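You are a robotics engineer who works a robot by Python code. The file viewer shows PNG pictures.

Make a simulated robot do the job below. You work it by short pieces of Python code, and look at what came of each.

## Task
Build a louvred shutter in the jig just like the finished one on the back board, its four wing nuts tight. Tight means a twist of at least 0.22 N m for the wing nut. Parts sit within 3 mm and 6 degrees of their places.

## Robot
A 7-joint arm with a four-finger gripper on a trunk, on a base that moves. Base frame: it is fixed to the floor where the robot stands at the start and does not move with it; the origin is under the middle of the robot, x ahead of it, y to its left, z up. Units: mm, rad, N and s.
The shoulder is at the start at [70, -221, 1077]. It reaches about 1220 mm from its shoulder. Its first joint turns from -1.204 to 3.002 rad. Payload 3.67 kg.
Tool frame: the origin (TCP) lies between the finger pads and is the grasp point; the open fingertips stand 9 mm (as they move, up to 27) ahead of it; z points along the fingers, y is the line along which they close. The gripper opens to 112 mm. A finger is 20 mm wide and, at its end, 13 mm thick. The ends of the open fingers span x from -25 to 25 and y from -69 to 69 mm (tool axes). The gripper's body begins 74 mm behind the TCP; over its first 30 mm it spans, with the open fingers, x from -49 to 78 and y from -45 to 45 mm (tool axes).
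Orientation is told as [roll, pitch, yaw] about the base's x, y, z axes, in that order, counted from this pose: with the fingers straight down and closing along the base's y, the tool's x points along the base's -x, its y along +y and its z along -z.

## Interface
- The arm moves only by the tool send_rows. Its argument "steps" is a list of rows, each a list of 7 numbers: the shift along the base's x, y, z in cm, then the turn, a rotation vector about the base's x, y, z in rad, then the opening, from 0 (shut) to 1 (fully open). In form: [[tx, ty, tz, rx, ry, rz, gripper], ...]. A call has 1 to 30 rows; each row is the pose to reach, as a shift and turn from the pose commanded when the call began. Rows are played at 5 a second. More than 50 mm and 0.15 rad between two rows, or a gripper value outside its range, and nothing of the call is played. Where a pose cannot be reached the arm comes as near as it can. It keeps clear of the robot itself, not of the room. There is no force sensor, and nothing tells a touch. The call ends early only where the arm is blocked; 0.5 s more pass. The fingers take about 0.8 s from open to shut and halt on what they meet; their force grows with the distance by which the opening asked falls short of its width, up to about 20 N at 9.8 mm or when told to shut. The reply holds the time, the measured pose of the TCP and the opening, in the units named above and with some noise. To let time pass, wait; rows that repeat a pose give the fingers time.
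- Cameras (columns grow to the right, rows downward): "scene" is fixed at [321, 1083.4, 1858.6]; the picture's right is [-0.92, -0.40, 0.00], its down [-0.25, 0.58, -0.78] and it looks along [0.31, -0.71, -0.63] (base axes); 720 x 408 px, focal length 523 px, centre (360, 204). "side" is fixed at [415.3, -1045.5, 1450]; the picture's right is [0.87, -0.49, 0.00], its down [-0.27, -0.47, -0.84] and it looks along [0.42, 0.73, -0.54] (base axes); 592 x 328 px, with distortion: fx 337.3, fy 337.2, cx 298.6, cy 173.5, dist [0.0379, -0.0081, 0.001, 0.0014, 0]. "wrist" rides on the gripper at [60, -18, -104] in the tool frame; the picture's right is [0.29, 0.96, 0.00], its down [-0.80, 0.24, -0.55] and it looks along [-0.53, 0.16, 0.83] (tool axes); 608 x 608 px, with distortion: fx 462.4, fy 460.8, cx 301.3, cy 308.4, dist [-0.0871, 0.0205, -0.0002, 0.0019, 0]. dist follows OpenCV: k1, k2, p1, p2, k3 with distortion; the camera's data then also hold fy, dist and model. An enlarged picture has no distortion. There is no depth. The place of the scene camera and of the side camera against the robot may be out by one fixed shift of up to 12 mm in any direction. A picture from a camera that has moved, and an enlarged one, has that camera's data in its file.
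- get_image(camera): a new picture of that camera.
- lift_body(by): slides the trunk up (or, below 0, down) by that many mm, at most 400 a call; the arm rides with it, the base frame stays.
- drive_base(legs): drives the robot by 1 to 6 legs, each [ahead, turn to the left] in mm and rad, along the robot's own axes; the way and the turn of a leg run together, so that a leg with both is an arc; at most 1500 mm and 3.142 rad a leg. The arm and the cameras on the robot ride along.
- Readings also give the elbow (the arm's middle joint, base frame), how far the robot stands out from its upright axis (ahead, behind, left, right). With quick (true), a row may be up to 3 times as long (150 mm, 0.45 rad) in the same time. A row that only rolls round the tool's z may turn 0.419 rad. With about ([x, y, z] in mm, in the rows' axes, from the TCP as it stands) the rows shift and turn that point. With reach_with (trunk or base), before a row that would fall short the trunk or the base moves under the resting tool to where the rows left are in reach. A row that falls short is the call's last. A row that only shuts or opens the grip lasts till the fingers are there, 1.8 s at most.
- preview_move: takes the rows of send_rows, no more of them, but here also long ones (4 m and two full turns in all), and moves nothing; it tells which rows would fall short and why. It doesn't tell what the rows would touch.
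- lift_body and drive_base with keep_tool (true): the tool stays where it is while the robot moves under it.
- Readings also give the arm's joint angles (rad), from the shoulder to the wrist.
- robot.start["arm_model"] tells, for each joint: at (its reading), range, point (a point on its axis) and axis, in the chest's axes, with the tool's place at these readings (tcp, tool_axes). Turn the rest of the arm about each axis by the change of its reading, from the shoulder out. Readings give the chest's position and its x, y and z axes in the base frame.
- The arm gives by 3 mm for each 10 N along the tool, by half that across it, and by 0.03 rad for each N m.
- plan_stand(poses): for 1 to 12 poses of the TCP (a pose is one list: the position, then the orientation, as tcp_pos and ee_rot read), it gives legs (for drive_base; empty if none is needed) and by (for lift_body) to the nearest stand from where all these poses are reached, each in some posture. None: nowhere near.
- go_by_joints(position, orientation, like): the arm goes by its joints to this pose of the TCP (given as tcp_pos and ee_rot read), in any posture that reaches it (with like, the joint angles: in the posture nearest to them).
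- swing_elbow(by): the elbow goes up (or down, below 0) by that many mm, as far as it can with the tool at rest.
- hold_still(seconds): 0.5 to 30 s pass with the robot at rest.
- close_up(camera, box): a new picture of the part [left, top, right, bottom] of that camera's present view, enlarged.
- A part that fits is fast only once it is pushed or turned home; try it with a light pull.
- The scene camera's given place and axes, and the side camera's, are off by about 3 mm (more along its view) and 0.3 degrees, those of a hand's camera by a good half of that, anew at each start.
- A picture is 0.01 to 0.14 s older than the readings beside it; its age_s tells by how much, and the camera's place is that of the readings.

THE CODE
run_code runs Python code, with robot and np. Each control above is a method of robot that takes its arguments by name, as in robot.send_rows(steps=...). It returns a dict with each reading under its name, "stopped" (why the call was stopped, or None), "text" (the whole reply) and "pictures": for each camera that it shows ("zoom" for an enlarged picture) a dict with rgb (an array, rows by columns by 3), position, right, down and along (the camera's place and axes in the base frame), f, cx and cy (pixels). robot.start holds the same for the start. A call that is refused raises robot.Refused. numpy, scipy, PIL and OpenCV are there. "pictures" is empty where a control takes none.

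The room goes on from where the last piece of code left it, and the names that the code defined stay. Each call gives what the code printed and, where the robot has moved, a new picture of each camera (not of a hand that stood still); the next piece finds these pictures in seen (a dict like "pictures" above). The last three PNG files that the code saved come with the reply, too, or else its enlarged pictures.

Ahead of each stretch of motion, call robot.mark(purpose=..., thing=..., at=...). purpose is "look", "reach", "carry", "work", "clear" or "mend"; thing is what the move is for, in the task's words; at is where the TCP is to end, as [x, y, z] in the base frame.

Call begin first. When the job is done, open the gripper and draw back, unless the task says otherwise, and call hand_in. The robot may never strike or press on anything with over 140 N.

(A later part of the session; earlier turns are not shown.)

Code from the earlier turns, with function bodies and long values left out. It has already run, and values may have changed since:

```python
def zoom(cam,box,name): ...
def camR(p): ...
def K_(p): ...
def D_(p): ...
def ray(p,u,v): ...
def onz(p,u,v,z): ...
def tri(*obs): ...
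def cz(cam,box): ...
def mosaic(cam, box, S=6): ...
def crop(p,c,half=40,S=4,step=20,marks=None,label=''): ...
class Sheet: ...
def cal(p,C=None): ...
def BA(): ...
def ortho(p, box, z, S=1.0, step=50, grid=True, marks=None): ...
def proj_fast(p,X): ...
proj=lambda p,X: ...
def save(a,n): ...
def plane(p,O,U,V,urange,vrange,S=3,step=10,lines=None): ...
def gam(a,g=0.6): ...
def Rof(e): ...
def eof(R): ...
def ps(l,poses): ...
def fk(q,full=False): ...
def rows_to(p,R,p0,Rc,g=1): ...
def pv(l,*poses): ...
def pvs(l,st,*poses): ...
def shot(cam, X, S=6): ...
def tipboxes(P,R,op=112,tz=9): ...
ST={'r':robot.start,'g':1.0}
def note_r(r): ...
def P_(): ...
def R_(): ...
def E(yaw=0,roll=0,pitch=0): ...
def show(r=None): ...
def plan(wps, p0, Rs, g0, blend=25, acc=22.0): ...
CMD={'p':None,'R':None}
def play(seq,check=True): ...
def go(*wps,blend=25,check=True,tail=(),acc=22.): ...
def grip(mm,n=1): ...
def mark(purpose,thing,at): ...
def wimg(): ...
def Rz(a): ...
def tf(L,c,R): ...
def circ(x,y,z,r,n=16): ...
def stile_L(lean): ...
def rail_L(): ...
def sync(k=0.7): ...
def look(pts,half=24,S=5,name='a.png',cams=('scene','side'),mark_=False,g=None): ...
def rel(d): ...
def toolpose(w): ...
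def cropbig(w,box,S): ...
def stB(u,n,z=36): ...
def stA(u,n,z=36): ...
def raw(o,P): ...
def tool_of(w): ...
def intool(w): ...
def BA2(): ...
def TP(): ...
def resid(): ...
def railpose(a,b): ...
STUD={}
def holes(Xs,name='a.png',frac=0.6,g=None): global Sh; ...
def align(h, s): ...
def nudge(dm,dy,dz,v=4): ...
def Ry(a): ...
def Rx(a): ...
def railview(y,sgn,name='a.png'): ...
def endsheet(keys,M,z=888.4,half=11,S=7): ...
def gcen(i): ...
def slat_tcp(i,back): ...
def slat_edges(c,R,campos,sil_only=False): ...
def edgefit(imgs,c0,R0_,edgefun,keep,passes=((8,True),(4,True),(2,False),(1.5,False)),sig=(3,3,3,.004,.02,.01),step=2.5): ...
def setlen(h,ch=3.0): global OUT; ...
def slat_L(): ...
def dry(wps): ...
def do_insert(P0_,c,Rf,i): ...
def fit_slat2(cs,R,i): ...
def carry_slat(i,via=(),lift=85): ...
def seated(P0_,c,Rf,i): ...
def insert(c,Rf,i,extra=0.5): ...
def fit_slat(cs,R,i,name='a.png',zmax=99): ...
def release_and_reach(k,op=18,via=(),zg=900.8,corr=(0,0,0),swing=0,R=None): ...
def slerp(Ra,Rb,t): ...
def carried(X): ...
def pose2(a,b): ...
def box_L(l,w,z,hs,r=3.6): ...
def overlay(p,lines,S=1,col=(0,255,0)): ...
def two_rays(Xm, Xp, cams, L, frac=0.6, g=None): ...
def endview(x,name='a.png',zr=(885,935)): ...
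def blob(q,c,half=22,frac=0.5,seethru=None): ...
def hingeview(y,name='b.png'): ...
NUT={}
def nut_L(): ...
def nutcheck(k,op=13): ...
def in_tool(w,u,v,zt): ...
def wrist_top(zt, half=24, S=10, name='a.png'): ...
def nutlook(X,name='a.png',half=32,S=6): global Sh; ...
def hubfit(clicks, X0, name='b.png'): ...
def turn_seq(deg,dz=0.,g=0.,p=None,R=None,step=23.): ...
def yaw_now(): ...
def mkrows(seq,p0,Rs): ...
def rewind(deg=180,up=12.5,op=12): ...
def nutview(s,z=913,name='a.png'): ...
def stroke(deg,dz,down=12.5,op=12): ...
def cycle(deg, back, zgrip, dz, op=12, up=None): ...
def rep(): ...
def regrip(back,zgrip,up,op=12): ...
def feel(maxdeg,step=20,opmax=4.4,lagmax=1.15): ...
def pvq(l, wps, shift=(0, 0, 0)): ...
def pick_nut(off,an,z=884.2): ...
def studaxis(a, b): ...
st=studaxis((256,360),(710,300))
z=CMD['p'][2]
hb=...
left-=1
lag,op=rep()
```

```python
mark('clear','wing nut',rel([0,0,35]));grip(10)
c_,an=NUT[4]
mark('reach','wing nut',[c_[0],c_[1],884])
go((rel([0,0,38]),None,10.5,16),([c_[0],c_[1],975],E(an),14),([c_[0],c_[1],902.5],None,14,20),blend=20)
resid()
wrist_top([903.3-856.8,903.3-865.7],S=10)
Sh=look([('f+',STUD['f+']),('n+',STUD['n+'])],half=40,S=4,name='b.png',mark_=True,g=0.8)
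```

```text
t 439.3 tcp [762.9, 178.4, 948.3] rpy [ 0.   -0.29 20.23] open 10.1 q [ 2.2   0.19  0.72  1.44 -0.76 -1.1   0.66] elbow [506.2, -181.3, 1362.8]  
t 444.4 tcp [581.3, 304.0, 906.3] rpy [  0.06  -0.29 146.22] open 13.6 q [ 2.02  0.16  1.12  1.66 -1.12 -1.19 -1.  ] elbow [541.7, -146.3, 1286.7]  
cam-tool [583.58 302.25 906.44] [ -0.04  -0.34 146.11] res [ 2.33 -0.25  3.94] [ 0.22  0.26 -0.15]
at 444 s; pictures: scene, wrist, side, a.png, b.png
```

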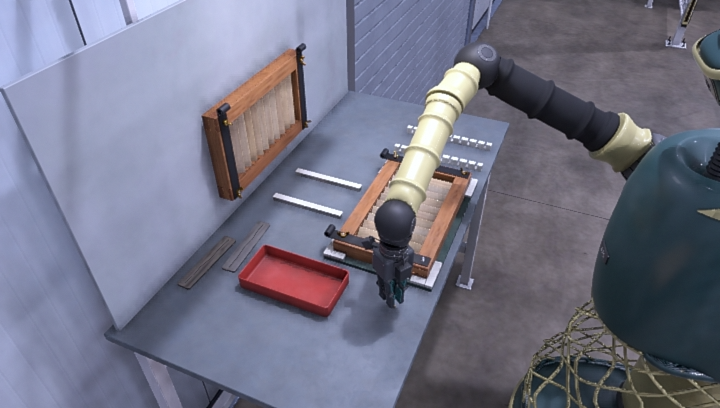

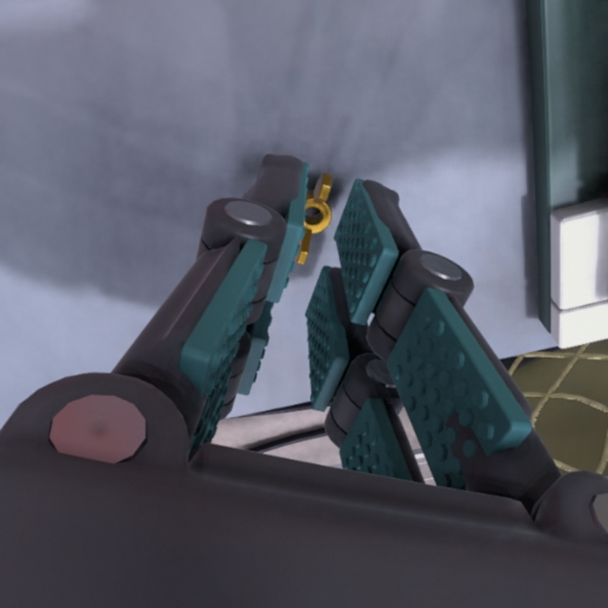

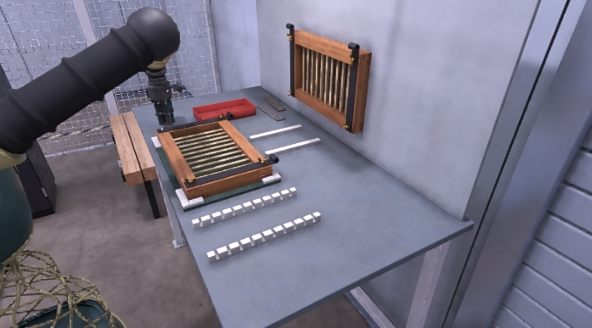

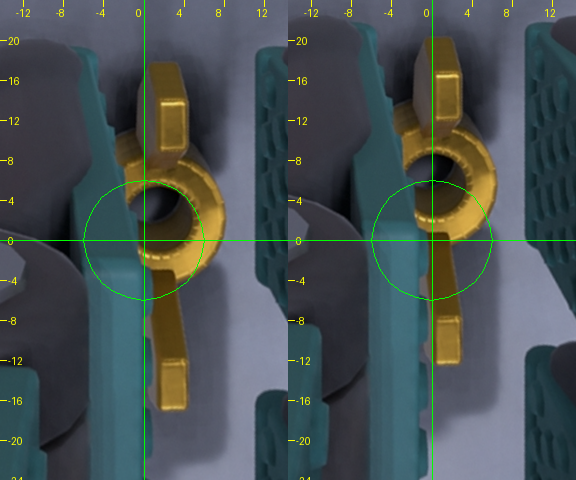

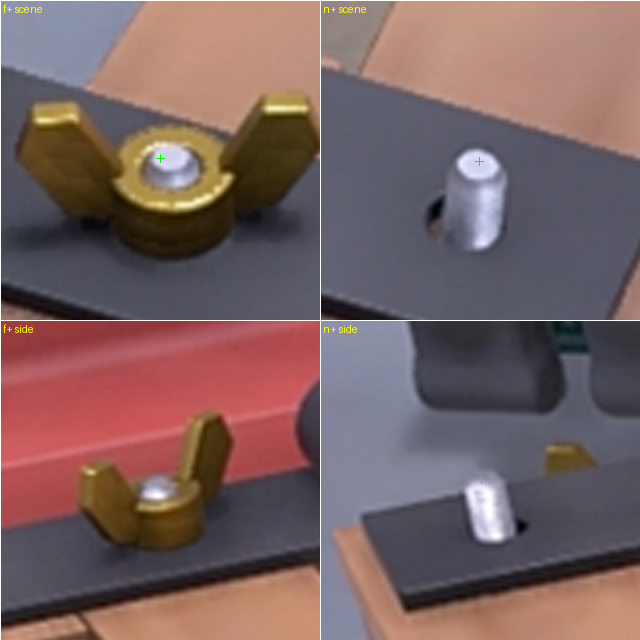

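```python
pn=CMD['p']+CMD['R']@[0.8,2.1,49.5]
go(([pn[0],pn[1],894],E(an),None,8),([pn[0],pn[1],882.3],None,None,8),blend=3)
zz=(P_()[2]+TP()[0][2])/2;print(zz)
if abs(zz-884.3)>1.2: go((rel([0,0,884.3-zz]),None,None,3),tail=[0])
else: grip(0)
assert 2<ST['r']['opening']<4.2
s=STUD['n+']
mark('carry','wing nut',[s[0],s[1],951])
go((rel([0,0,80]),None,None,28),([s[0],s[1]-1,976],E(190)),([s[0],s[1]-1,955.5],None,None,12),blend=25)
resid()
nutlook(s+[0,0,3],half=26,S=9)
```

```text
t 445.5 tcp [579.6, 299.7, 884.2] rpy [  0.06  -0.29 146.22] open 13.6 q [ 2.01  0.16  1.09  1.67 -1.14 -1.16 -0.99] elbow [544.4, -147.9, 1277.9]  
883.9474008599958
t 446.1 tcp [579.8, 299.4, 884.7] rpy [ -0.06  -0.29 146.22] open 3.1 q [ 2.01  0.16  1.09  1.67 -1.14 -1.16 -0.99] elbow [543.4, -148.0, 1282.9]  
t 449.2 tcp [543.4, 180.9, 957.2] rpy [   0.06   -0.23 -170.11] open 3.1 q [ 2.07  0.43  1.21  1.94 -1.19 -1.29 -1.69] elbow [538.1, -282.3, 1297.9]  
cam-tool [544.33 181.39 955.93] [  -0.04   -0.23 -170.14] res [0.49 1.27 0.43] [-0.01  0.23 -0.14]
at 449 s; pictures: scene, wrist, side, a.png
```

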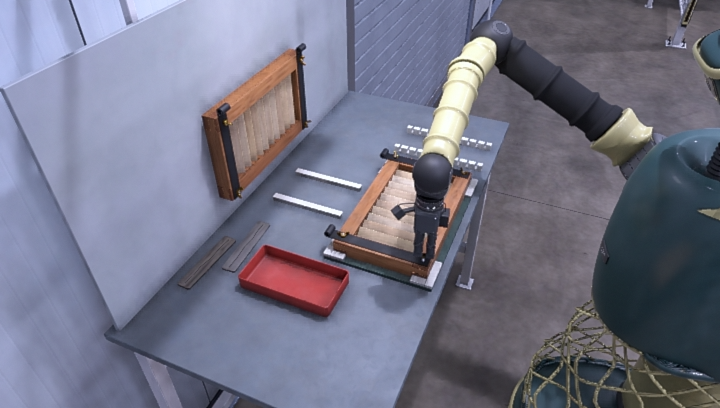

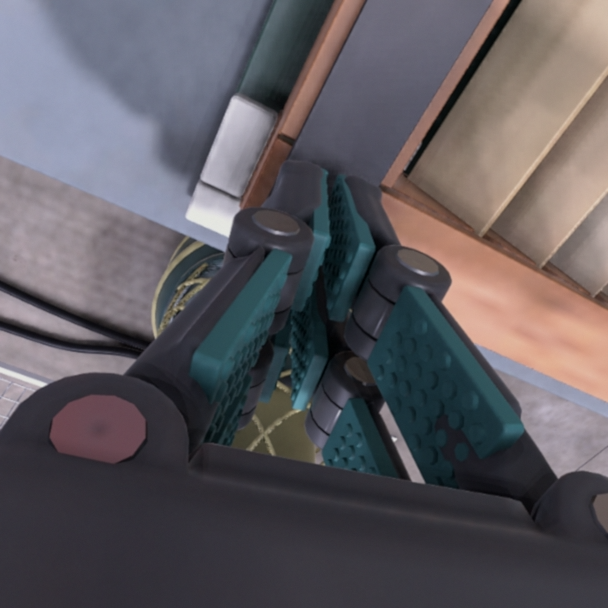

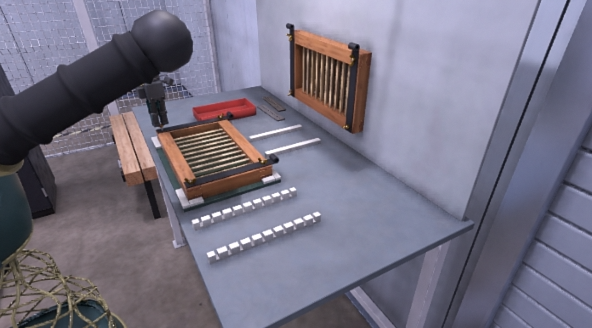

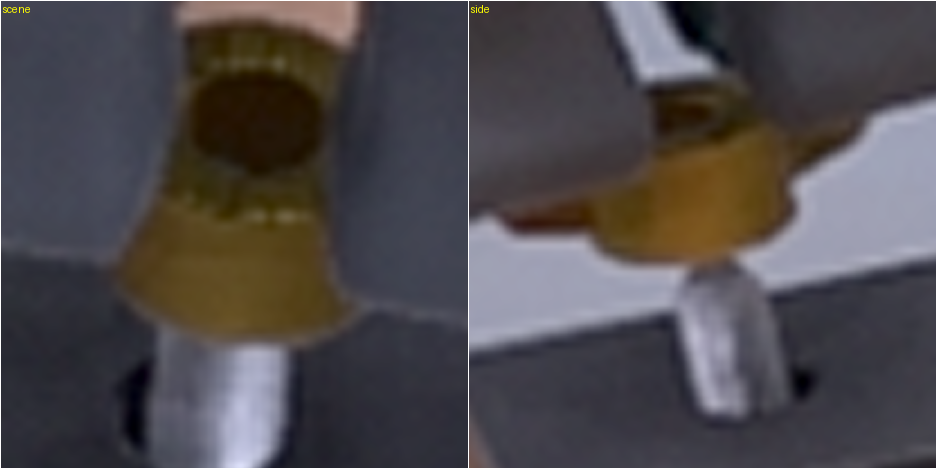

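```python
st=studaxis((222,380),(730,335));print(st,s)
hb=hubfit([(122,293,'b'),(160,325,'b'),(210,342,'b'),(255,346,'b'),(310,338,'b'),(352,315,'b'),(591,236,'l'),(640,261,'b'),(690,263,'b'),(750,248,'b'),(795,205,'r')],s+[0,0,3]);d_=st-hb;print(d_)
if np.hypot(*d_[:2])<1.6:
    go((rel([d_[0]*.7,d_[1]*.7,-0.8]),None,None,1.5),(rel([d_[0]*.7,d_[1]*.7,d_[2]-3.5]),None,None,2),blend=.3);resid()
    nutlook(st+[0,0,-1],half=26,S=9)
```

```text
[543.9  180.81 917.8 ] [543.84 181.12 917.85]
hub bottom [543.37 182.54 921.06] res px [ 0.23  0.04 -0.24 -0.27  0.09  0.62 -0.75 -0.22  0.02  0.05  1.18]
[ 0.54 -1.73 -3.26]
at 449 s; pictures: none, as the robot has not moved
```

```python
go((rel([0.35,-1.4,-1.0]),None,None,2));resid()
nutlook(s+[0,0,2],half=26,S=9)
```

```text
t 449.7 tcp [542.3, 179.7, 957.7] rpy [  -0.06   -0.23 -170.11] open 3.1 q [ 2.05  0.43  1.22  1.94 -1.2  -1.3  -1.68] elbow [540.0, -288.6, 1294.3]  
cam-tool [544.33 178.06 956.6 ] [  -0.22   -0.16 -170.06] res [ 0.14 -0.66  2.1 ] [ 0.19  0.2  -0.06]
at 450 s; pictures: scene, wrist, side, a.png
```

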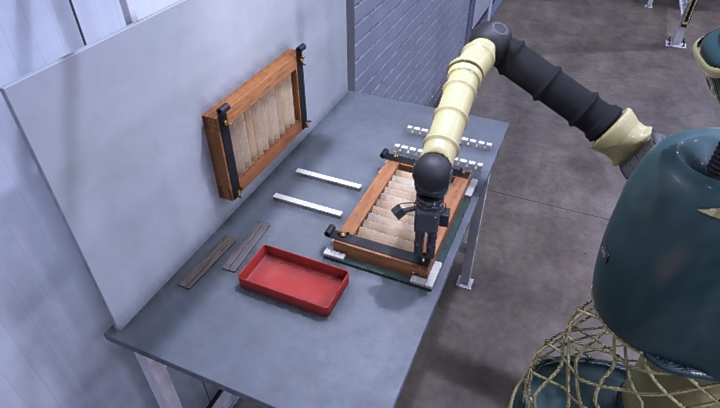

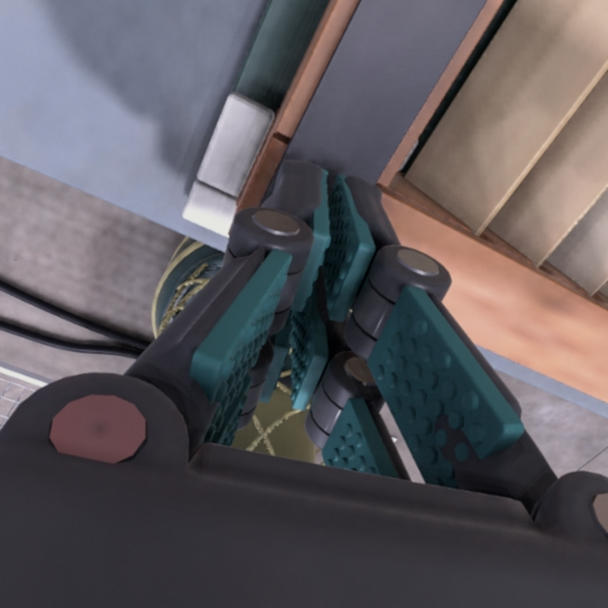

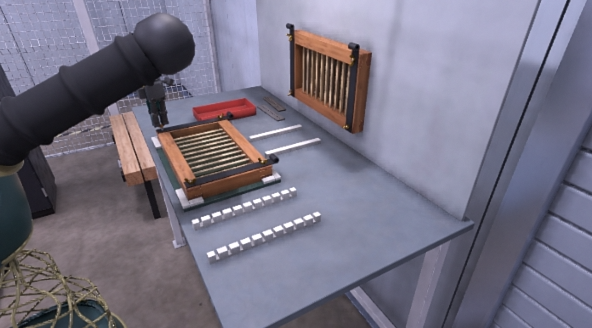

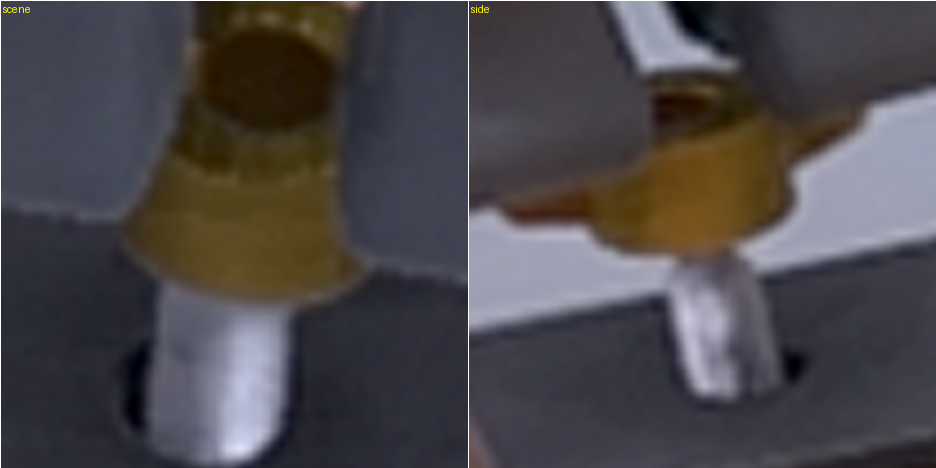

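```python
hb=hubfit([(131,252,'b'),(170,285,'b'),(220,302,'b'),(265,306,'b'),(320,298,'b'),(362,274,'b'),(590,226,'l'),(640,253,'b'),(690,255,'b'),(750,240,'b'),(794,197,'r')],s+[0,0,3]);d_=st-hb;print(d_)
if np.hypot(*d_[:2])<1.6:
    go((rel([d_[0]*.7,d_[1]*.7,-1.2]),None,None,1.5),(rel([d_[0]*.7,d_[1]*.7,d_[2]-3.5]),None,None,2),blend=.3);resid()
    nutlook(st+[0,0,-1],half=26,S=9)
```

```text
hub bottom [543.49 180.89 920.92] res px [ 0.15 -0.01 -0.24 -0.23  0.19  0.7  -0.59 -0.31 -0.01  0.09  1.28]
[ 0.42 -0.08 -3.12]
t 450.8 tcp [544.1, 180.1, 949.2] rpy [   0.06   -0.29 -170.11] open 3.1 q [ 2.05  0.43  1.21  1.94 -1.2  -1.29 -1.68] elbow [540.7, -286.8, 1291.6]  
cam-tool [545.57 180.13 949.25] [   0.02   -0.24 -170.08] res [1.09 1.47 1.37] [-0.06  0.23 -0.08]
at 451 s; pictures: scene, wrist, side, a.png
```

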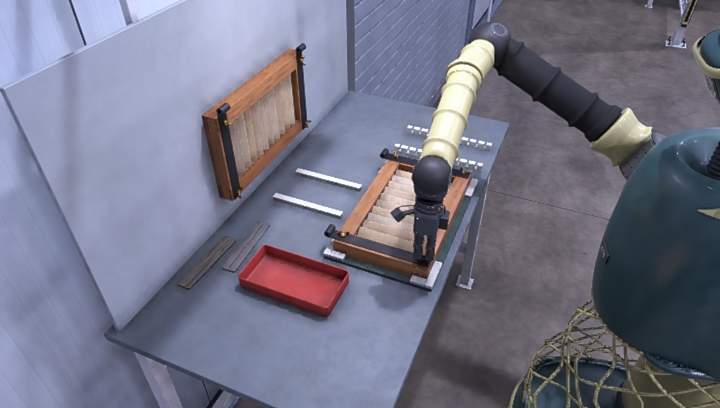

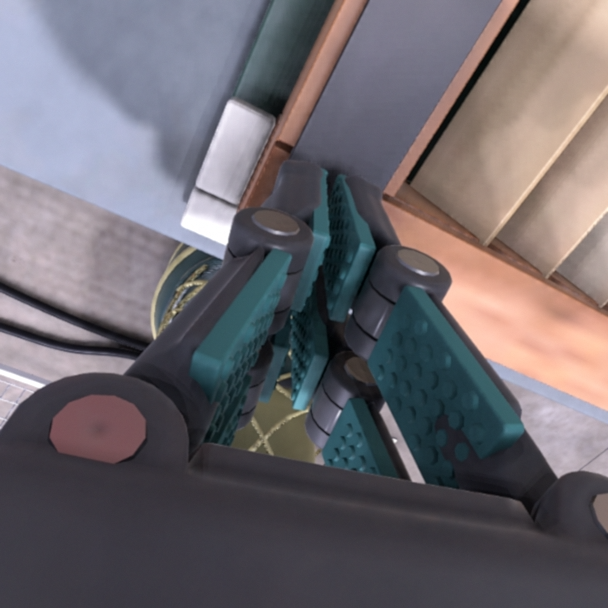

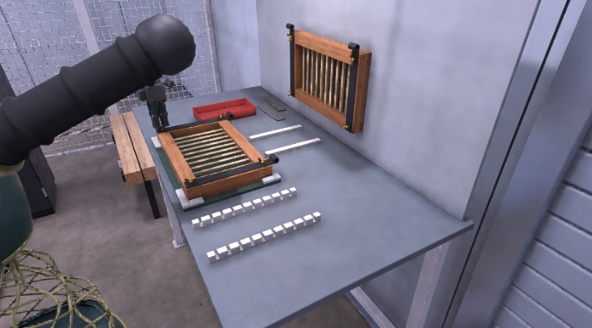

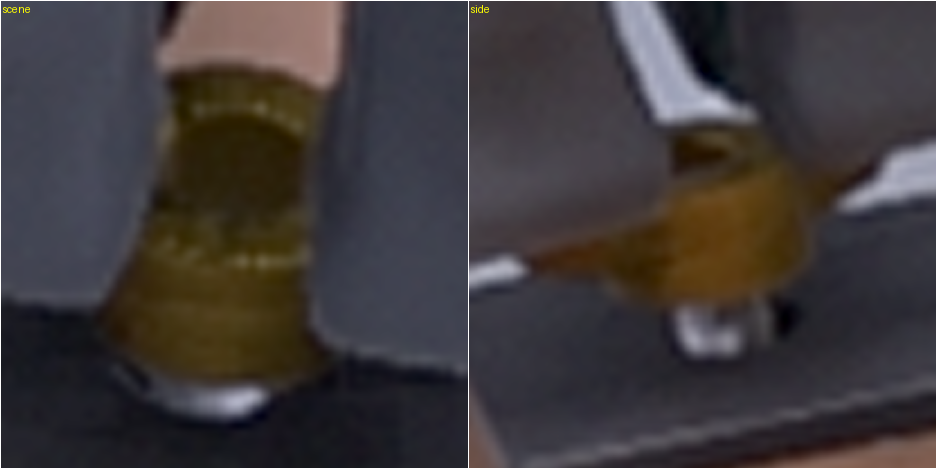

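```python
hb0=hubfit([(100,335,'b'),(140,367,'b'),(190,383,'b'),(235,387,'b'),(290,379,'b'),(330,357,'b'),(660,303,'b'),(710,305,'b'),(770,290,'b'),(815,245,'r')],st+[0,0,-4])
mark('work','wing nut',[st[0],st[1],944])
play(turn_seq(-310,-1.5));rep()
z=CMD['p'][2]
cycle(360,360,z-0.1,1.0,up=z+12);z=CMD['p'][2];print(z)
nutlook(st+[0,0,-2],half=26,S=9)
```

```text
hub bottom [544.16 181.88 913.33] res px [ 0.13 -0.08 -0.32 -0.23  0.33  0.95 -0.27 -0.06 -0.03  1.18]
t 454.3 yaw -120.0 lag 0.37 open 3.1 res [-0.18  0.94  1.22] q7 2.78 elbow [283.8, -37.9, 1517.2]
t 463.9 yaw -120.0 lag -0.09 open 3.2 res [-0.38  1.04  1.02] q7 2.86 elbow [299.7, -52.1, 1513.2]
945.2759374693724
at 464 s; pictures: scene, wrist, side, a.png
```

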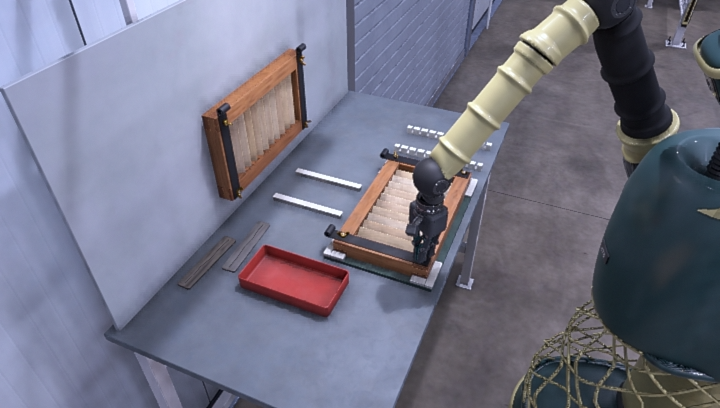

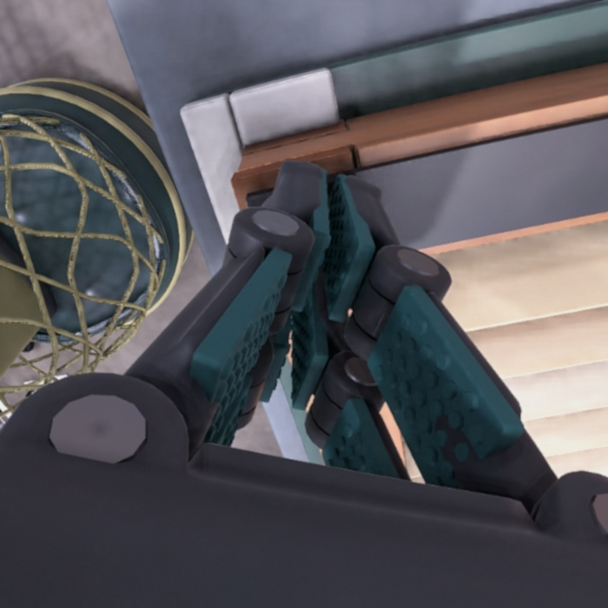

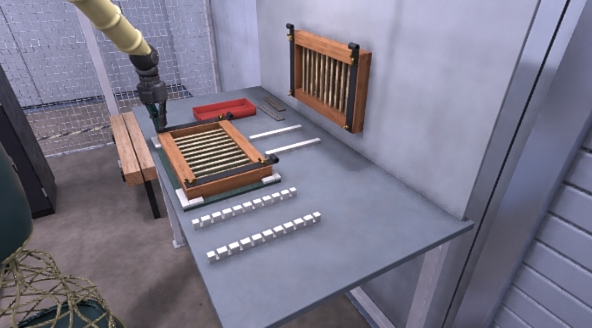

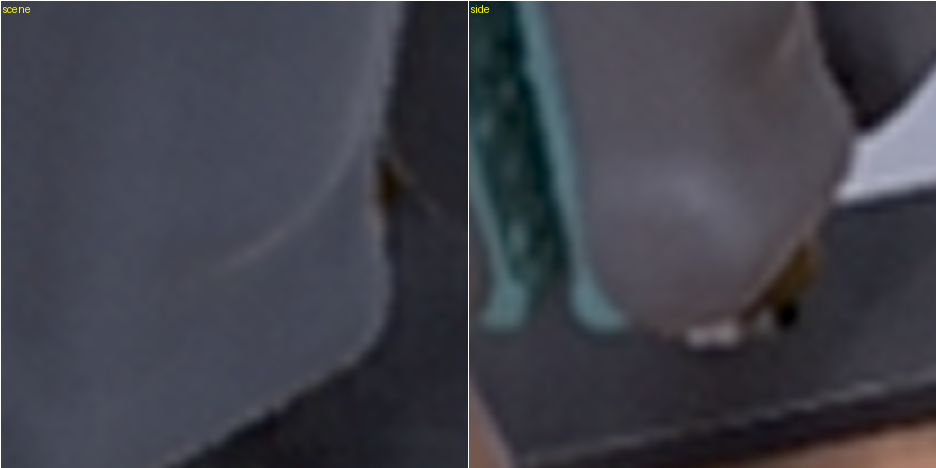

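```python
print(z, CMD['p'], yaw_now(), ST['r']['tcp_pos'] if 'tcp_pos' in ST['r'] else ST['r'].keys())
```

```text
945.2759374693724 [544.48 178.66 945.28] -119.99999999999997 [544.1, 179.7, 946.3]
at 464 s; pictures: none, as the robot has not moved
```

```python
mark('work','wing nut',[CMD['p'][0],CMD['p'][1],z-1.1])
cycle(360,360,z-0.1,1.0,up=z+11.5); z=CMD['p'][2]; print(z, ST['r']['opening'])
```

```text
t 473.3 yaw -120.0 lag -0.26 open 3.0 res [-0.88 -0.16  1.02] q7 2.89 elbow [307.3, -56.5, 1513.9]
944.1759374693723 3.0
at 473 s; pictures: scene, wrist, side
```

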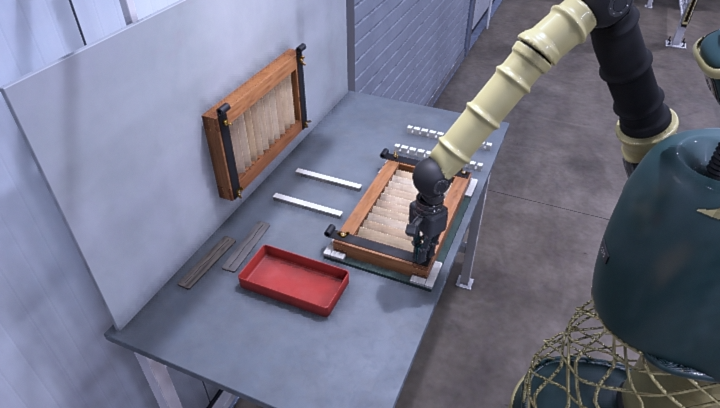

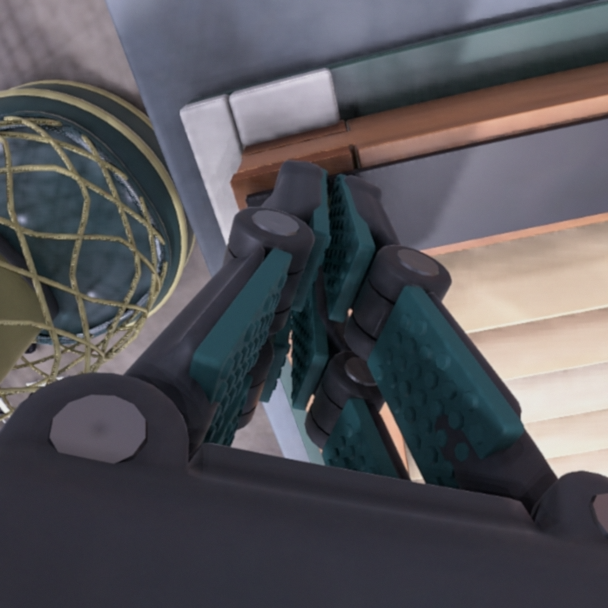

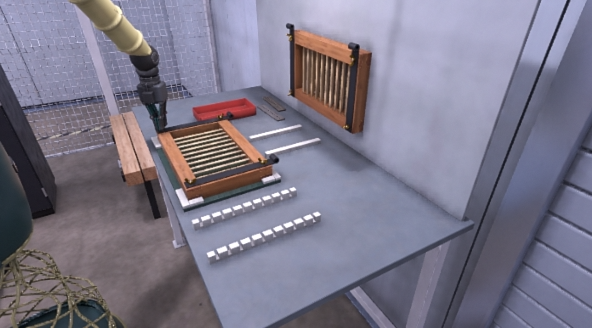

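```python
mark('work','wing nut',[CMD['p'][0],CMD['p'][1],z-1.1])
cycle(360,360,z-0.1,1.0,up=z+11.5); z=CMD['p'][2]; print(z, ST['r']['opening'])
nutlook([543.9,180.8,912],half=26,S=9)
```

```text
t 482.5 yaw -120.0 lag 0.02 open 3.2 res [-0.18  1.14  2.12] q7 2.87 elbow [306.7, -55.0, 1513.1]
943.0759374693723 3.2
at 482 s; pictures: scene, wrist, side, a.png
```

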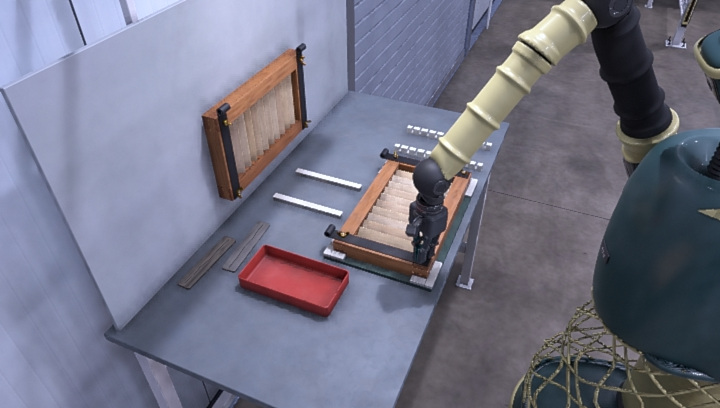

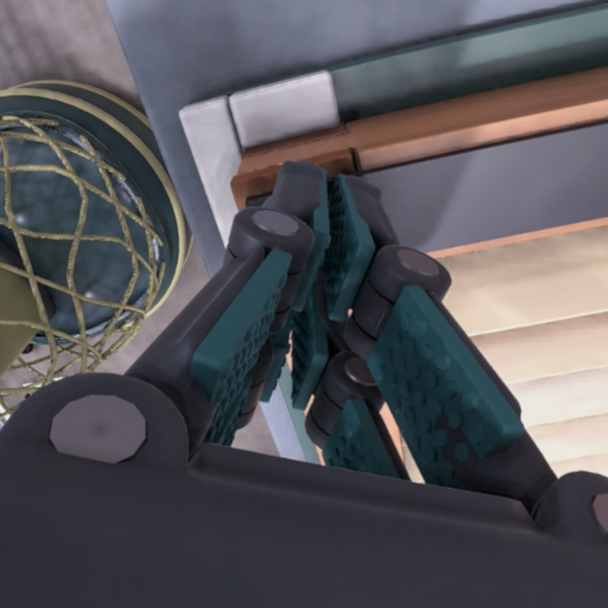

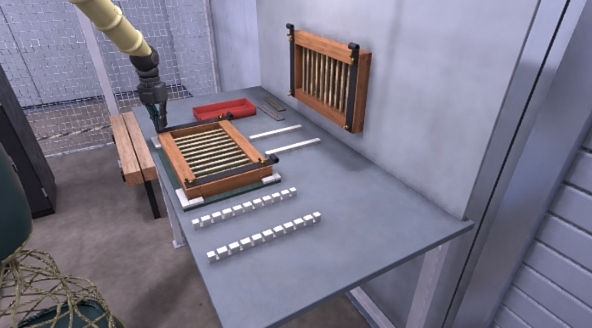

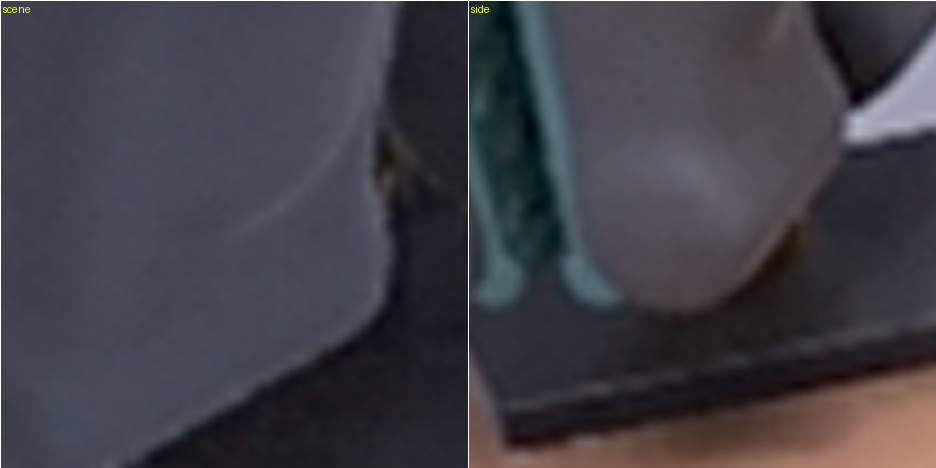

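```python
mark('work','wing nut',[CMD['p'][0],CMD['p'][1],z-0.3])
regrip(360,z,z+11.5)
assert 2<ST['r']['opening']<4.2
play(turn_seq(-70,-0.1)); rep()
nutlook([543.9,180.8,912],half=26,S=9)
```

```text
t 488.0 yaw -120.0 lag 0.19 open 3.2 res [-0.38  0.34  2.72] q7 -2.52 elbow [555.7, -295.3, 1246.7]
t 489.4 yaw 170.0 lag -0.23 open 3.2 res [-1.58  0.34  2.32] q7 -1.33 elbow [542.4, -285.5, 1286.5]
at 489 s; pictures: scene, wrist, side, a.png
```

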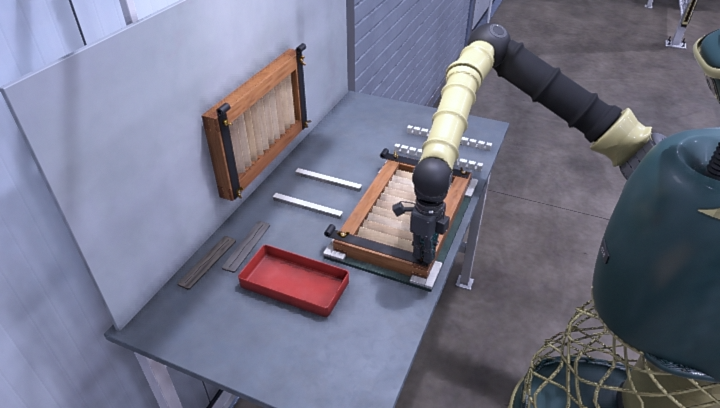

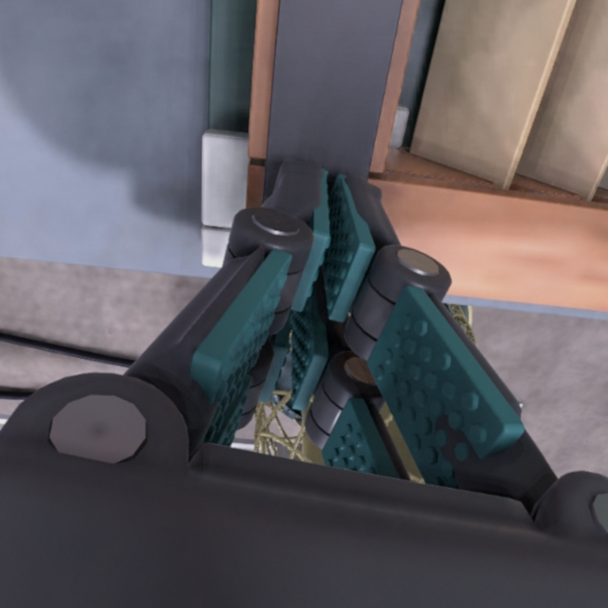

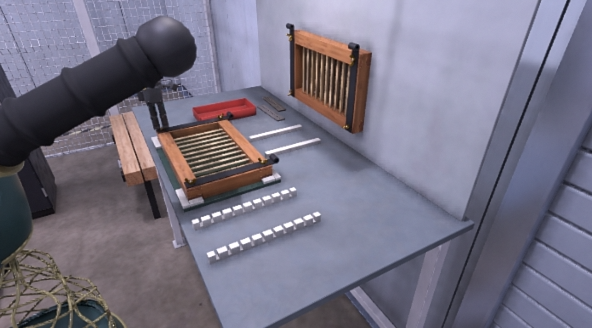

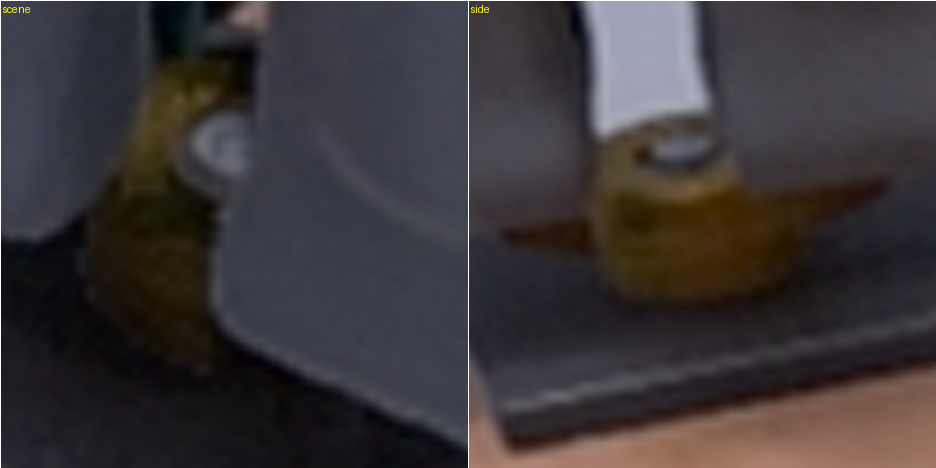

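```python
X=hubfit([(82,270,'l'),(130,340,'b'),(185,368,'b'),(597,262,'l'),(797,250,'r'),(650,302,'b'),(700,305,'b'),(750,297,'b')],[543.9,180.8,908.5])
```

```text
hub bottom [543.94 181.37 908.99] res px [-1.27 -0.18 -0.25 -1.4  -0.29 -0.07  0.12  0.38]
at 489 s; pictures: none, as the robot has not moved
```

```python
mark('work','wing nut',[CMD['p'][0],CMD['p'][1],CMD['p'][2]-0.4])
play(turn_seq(-290,-0.4)); rep(); z=CMD['p'][2]; print(z)
```

```text
t 493.1 yaw -120.0 lag -0.03 open 3.2 res [-2.08  0.64  1.72] q7 2.88 elbow [310.6, -56.3, 1512.3]
942.5759374693723
at 493 s; pictures: scene, wrist, side
```

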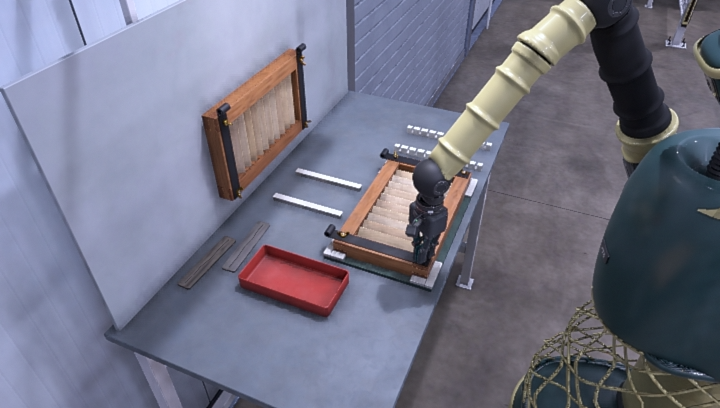

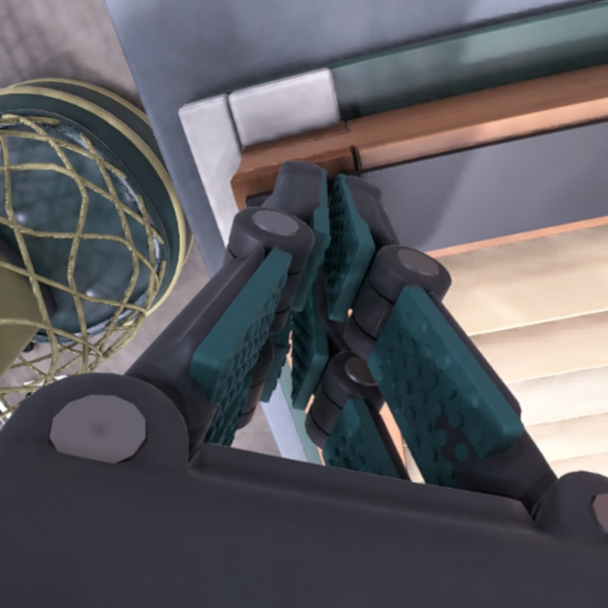

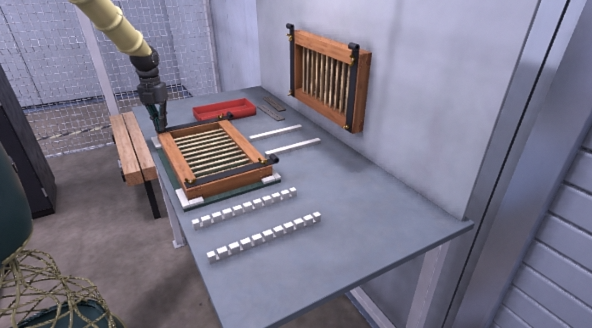

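```python
mark('work','wing nut',[CMD['p'][0],CMD['p'][1],z-0.1])
regrip(360,z,z+11.5)
assert 2<ST['r']['opening']<4.2
play(turn_seq(-140,-0.1)); lag,op=rep()
if op<4.4: print('stalled:',feel(220,22))
```

```text
t 498.8 yaw -120.0 lag 0.02 open 3.2 res [-2.08  0.44  2.02] q7 -2.52 elbow [559.2, -296.8, 1240.0]
t 500.8 yaw 100.0 lag 0.44 open 3.6 res [-0.98  1.94  1.32] q7 -0.16 elbow [518.1, -268.5, 1337.9]
t 501.4 yaw 78.0 lag 0.15 open 3.6 res [-0.58  1.84  1.22] q7 0.20 elbow [507.1, -260.8, 1357.3]
t 502.0 yaw 56.0 lag 0.15 open 3.6 res [-0.88  1.84  1.12] q7 0.55 elbow [494.5, -252.7, 1376.3]
t 502.5 yaw 34.0 lag 0.38 open 3.6 res [-0.78  1.64  1.02] q7 0.89 elbow [477.5, -237.0, 1401.6]
t 503.3 yaw 12.0 lag 0.32 open 4.0 res [-0.38  0.24  1.92] q7 1.23 elbow [463.6, -222.7, 1421.7]
t 503.8 yaw -10.0 lag 1.00 open 15.6 res [-0.08  2.24  2.62] q7 1.53 elbow [442.6, -201.1, 1441.5]
stalled: True
at 504 s; pictures: scene, wrist, side
```

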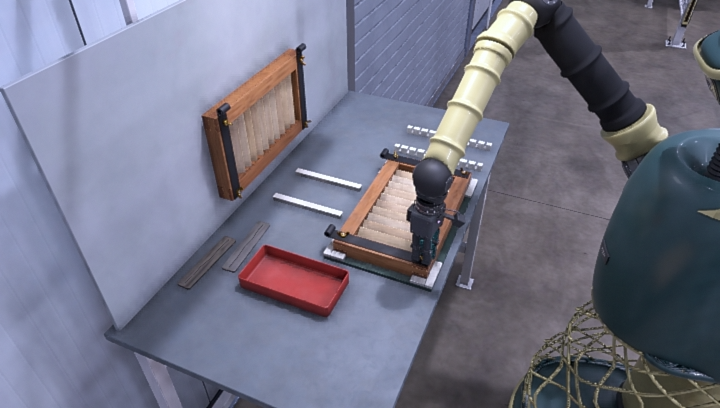

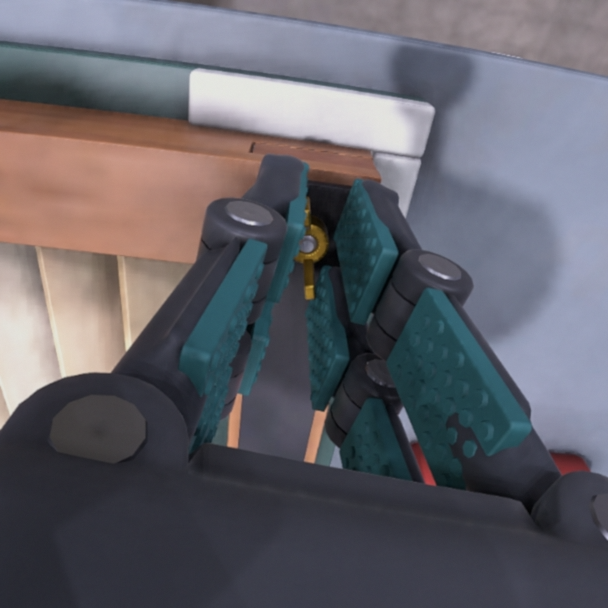

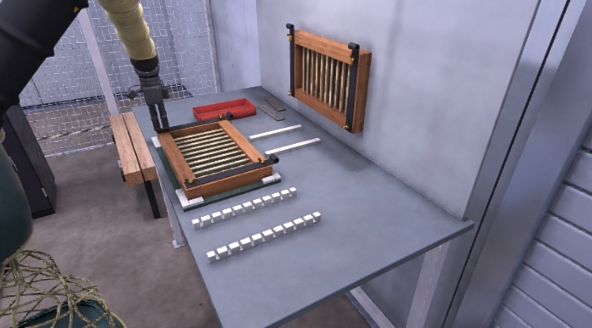

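```python
end=np.array([470.,200.,1110.])
mark('clear','wing nut',end)
grip(21)
go((rel([0,0,45]),None,21,18),(end,None,112,40))
print(P_(), ST['r']['opening'])
```

```text
t 504.6 tcp [543.9, 178.5, 943.5] rpy [  0.    -0.34 -10.03] open 20.4 q [ 2.41  0.2   0.77  1.95 -0.82 -0.9   1.55] elbow [441.6, -196.4, 1445.3]  
t 506.8 tcp [467.7, 201.0, 1111.3] rpy [-0.06 -0.11 -9.97] open 111.7 q [ 2.6   0.24  0.95  1.93 -0.63 -1.14  1.56] elbow [364.9, -232.8, 1506.0]  
[ 467.7  201.  1111.3] 111.7
at 507 s; pictures: scene, wrist, side
```

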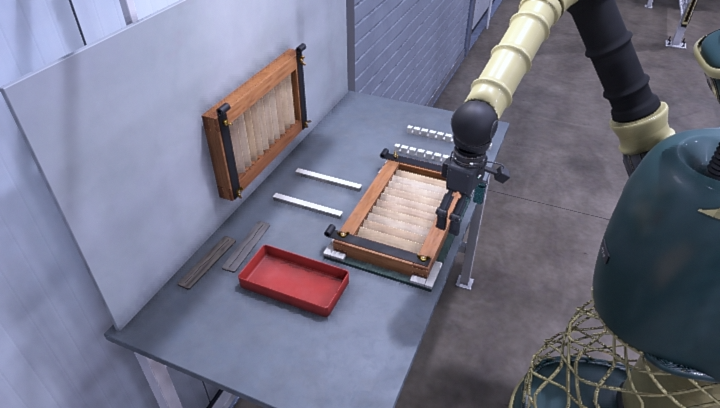

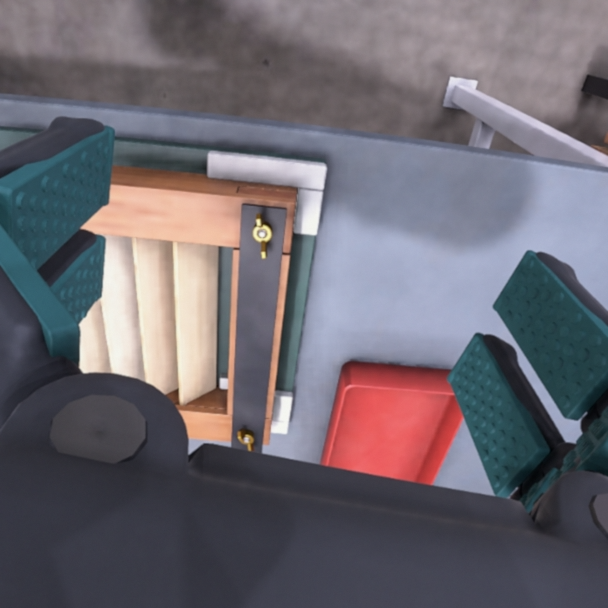

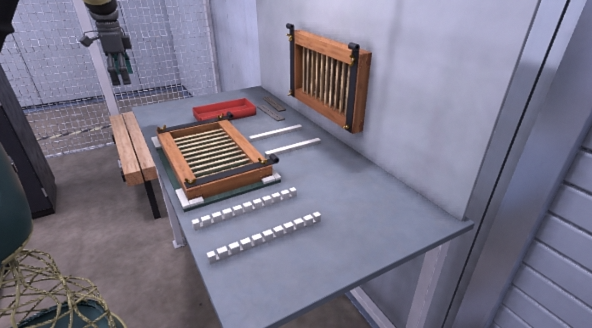

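```python
from PIL import Image
a=robot.close_up(camera='scene',box=[310,135,500,300])['pictures']['zoom']['rgb']
b=robot.close_up(camera='side',box=[140,100,300,220])['pictures']['zoom']['rgb']
c=robot.close_up(camera='scene',box=[185,35,330,210])['pictures']['zoom']['rgb']
d=robot.close_up(camera='side',box=[265,15,390,145])['pictures']['zoom']['rgb']
def rs(x,h):
    im=Image.fromarray(x);return np.array(im.resize((int(im.width*h/im.height),h),Image.LANCZOS))
Image.fromarray(np.hstack([rs(a,700),rs(c,700)])).save('a.png')
Image.fromarray(np.hstack([rs(b,650),rs(d,650)])).save('b.png')
items=[]
for k in ('n-','n+','f-','f+'):
    X=np.array(STUD[k],float).copy();X[2]=912
    for cam in ('scene','side'):
        p=shot(cam,X);p['rgb']=gam(p['rgb'],0.7);items.append((cal(p),X,k+' '+cam))
Sh=Sheet(items,4,half=36,S=5,name='c.png')
```

```text
at 507 s; pictures: c.png
```

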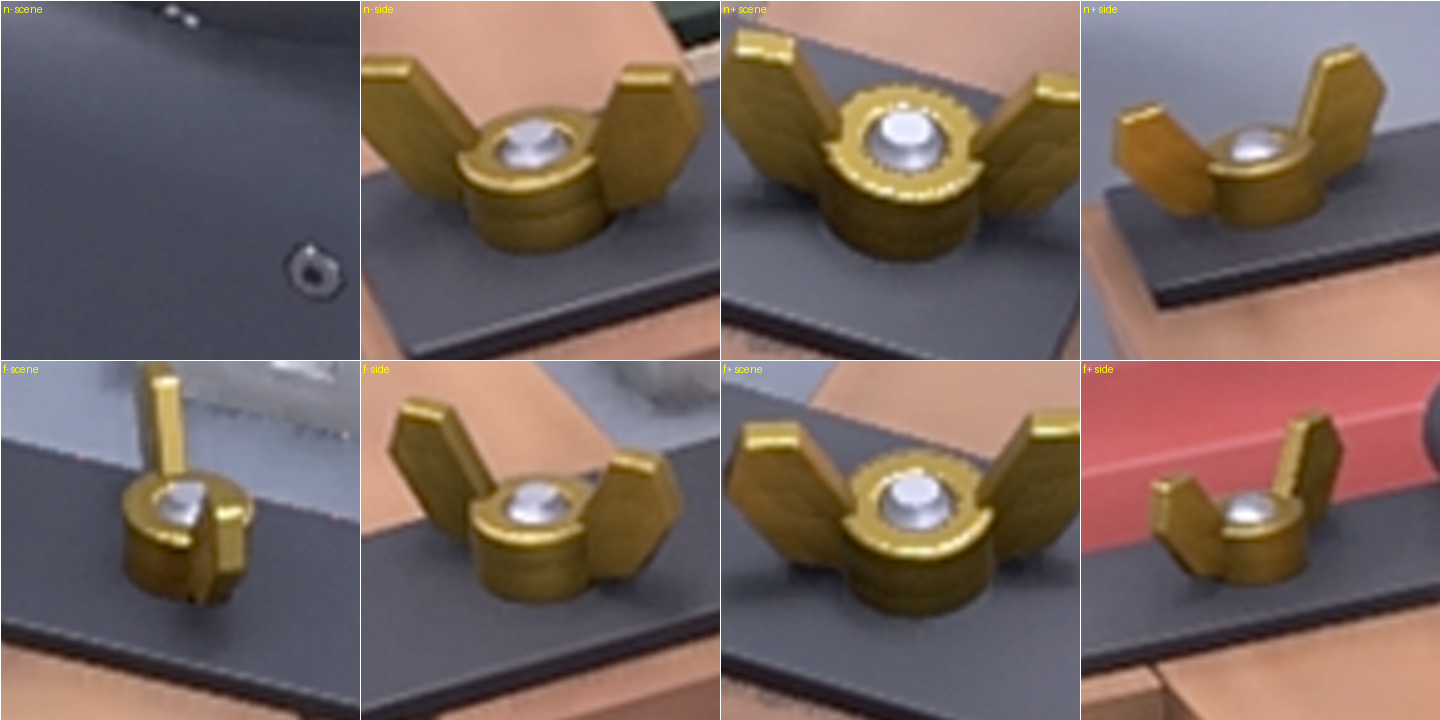

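```python
save(np.hstack([rs(a,700),rs(c,700)]),'a.png')
save(np.hstack([rs(b,650),rs(d,650)]),'b.png')
```

```text
at 507 s; pictures: none, as the robot has not moved
```

```python
a=robot.close_up(camera='scene',box=[310,135,500,300])['pictures']['zoom']['rgb']
b=robot.close_up(camera='side',box=[140,100,300,220])['pictures']['zoom']['rgb']
c=robot.close_up(camera='scene',box=[185,35,330,210])['pictures']['zoom']['rgb']
d=robot.close_up(camera='side',box=[265,15,390,145])['pictures']['zoom']['rgb']
Image.fromarray(np.hstack([rs(a,700),rs(c,700)])).save('final_scene.png')
Image.fromarray(np.hstack([rs(b,650),rs(d,650)])).save('final_side.png')
import os;print(os.getcwd(),os.listdir('.'))
```

```text
/workdir/runs/start0 ['now.json', '.link', 'final_scene.png', '.new', 'a.png', '.mark', 'c.png', '.shown', 'printed.txt', 'pics', 'final_side.png', 'b.png']
at 507 s; pictures: none, as the robot has not moved
```

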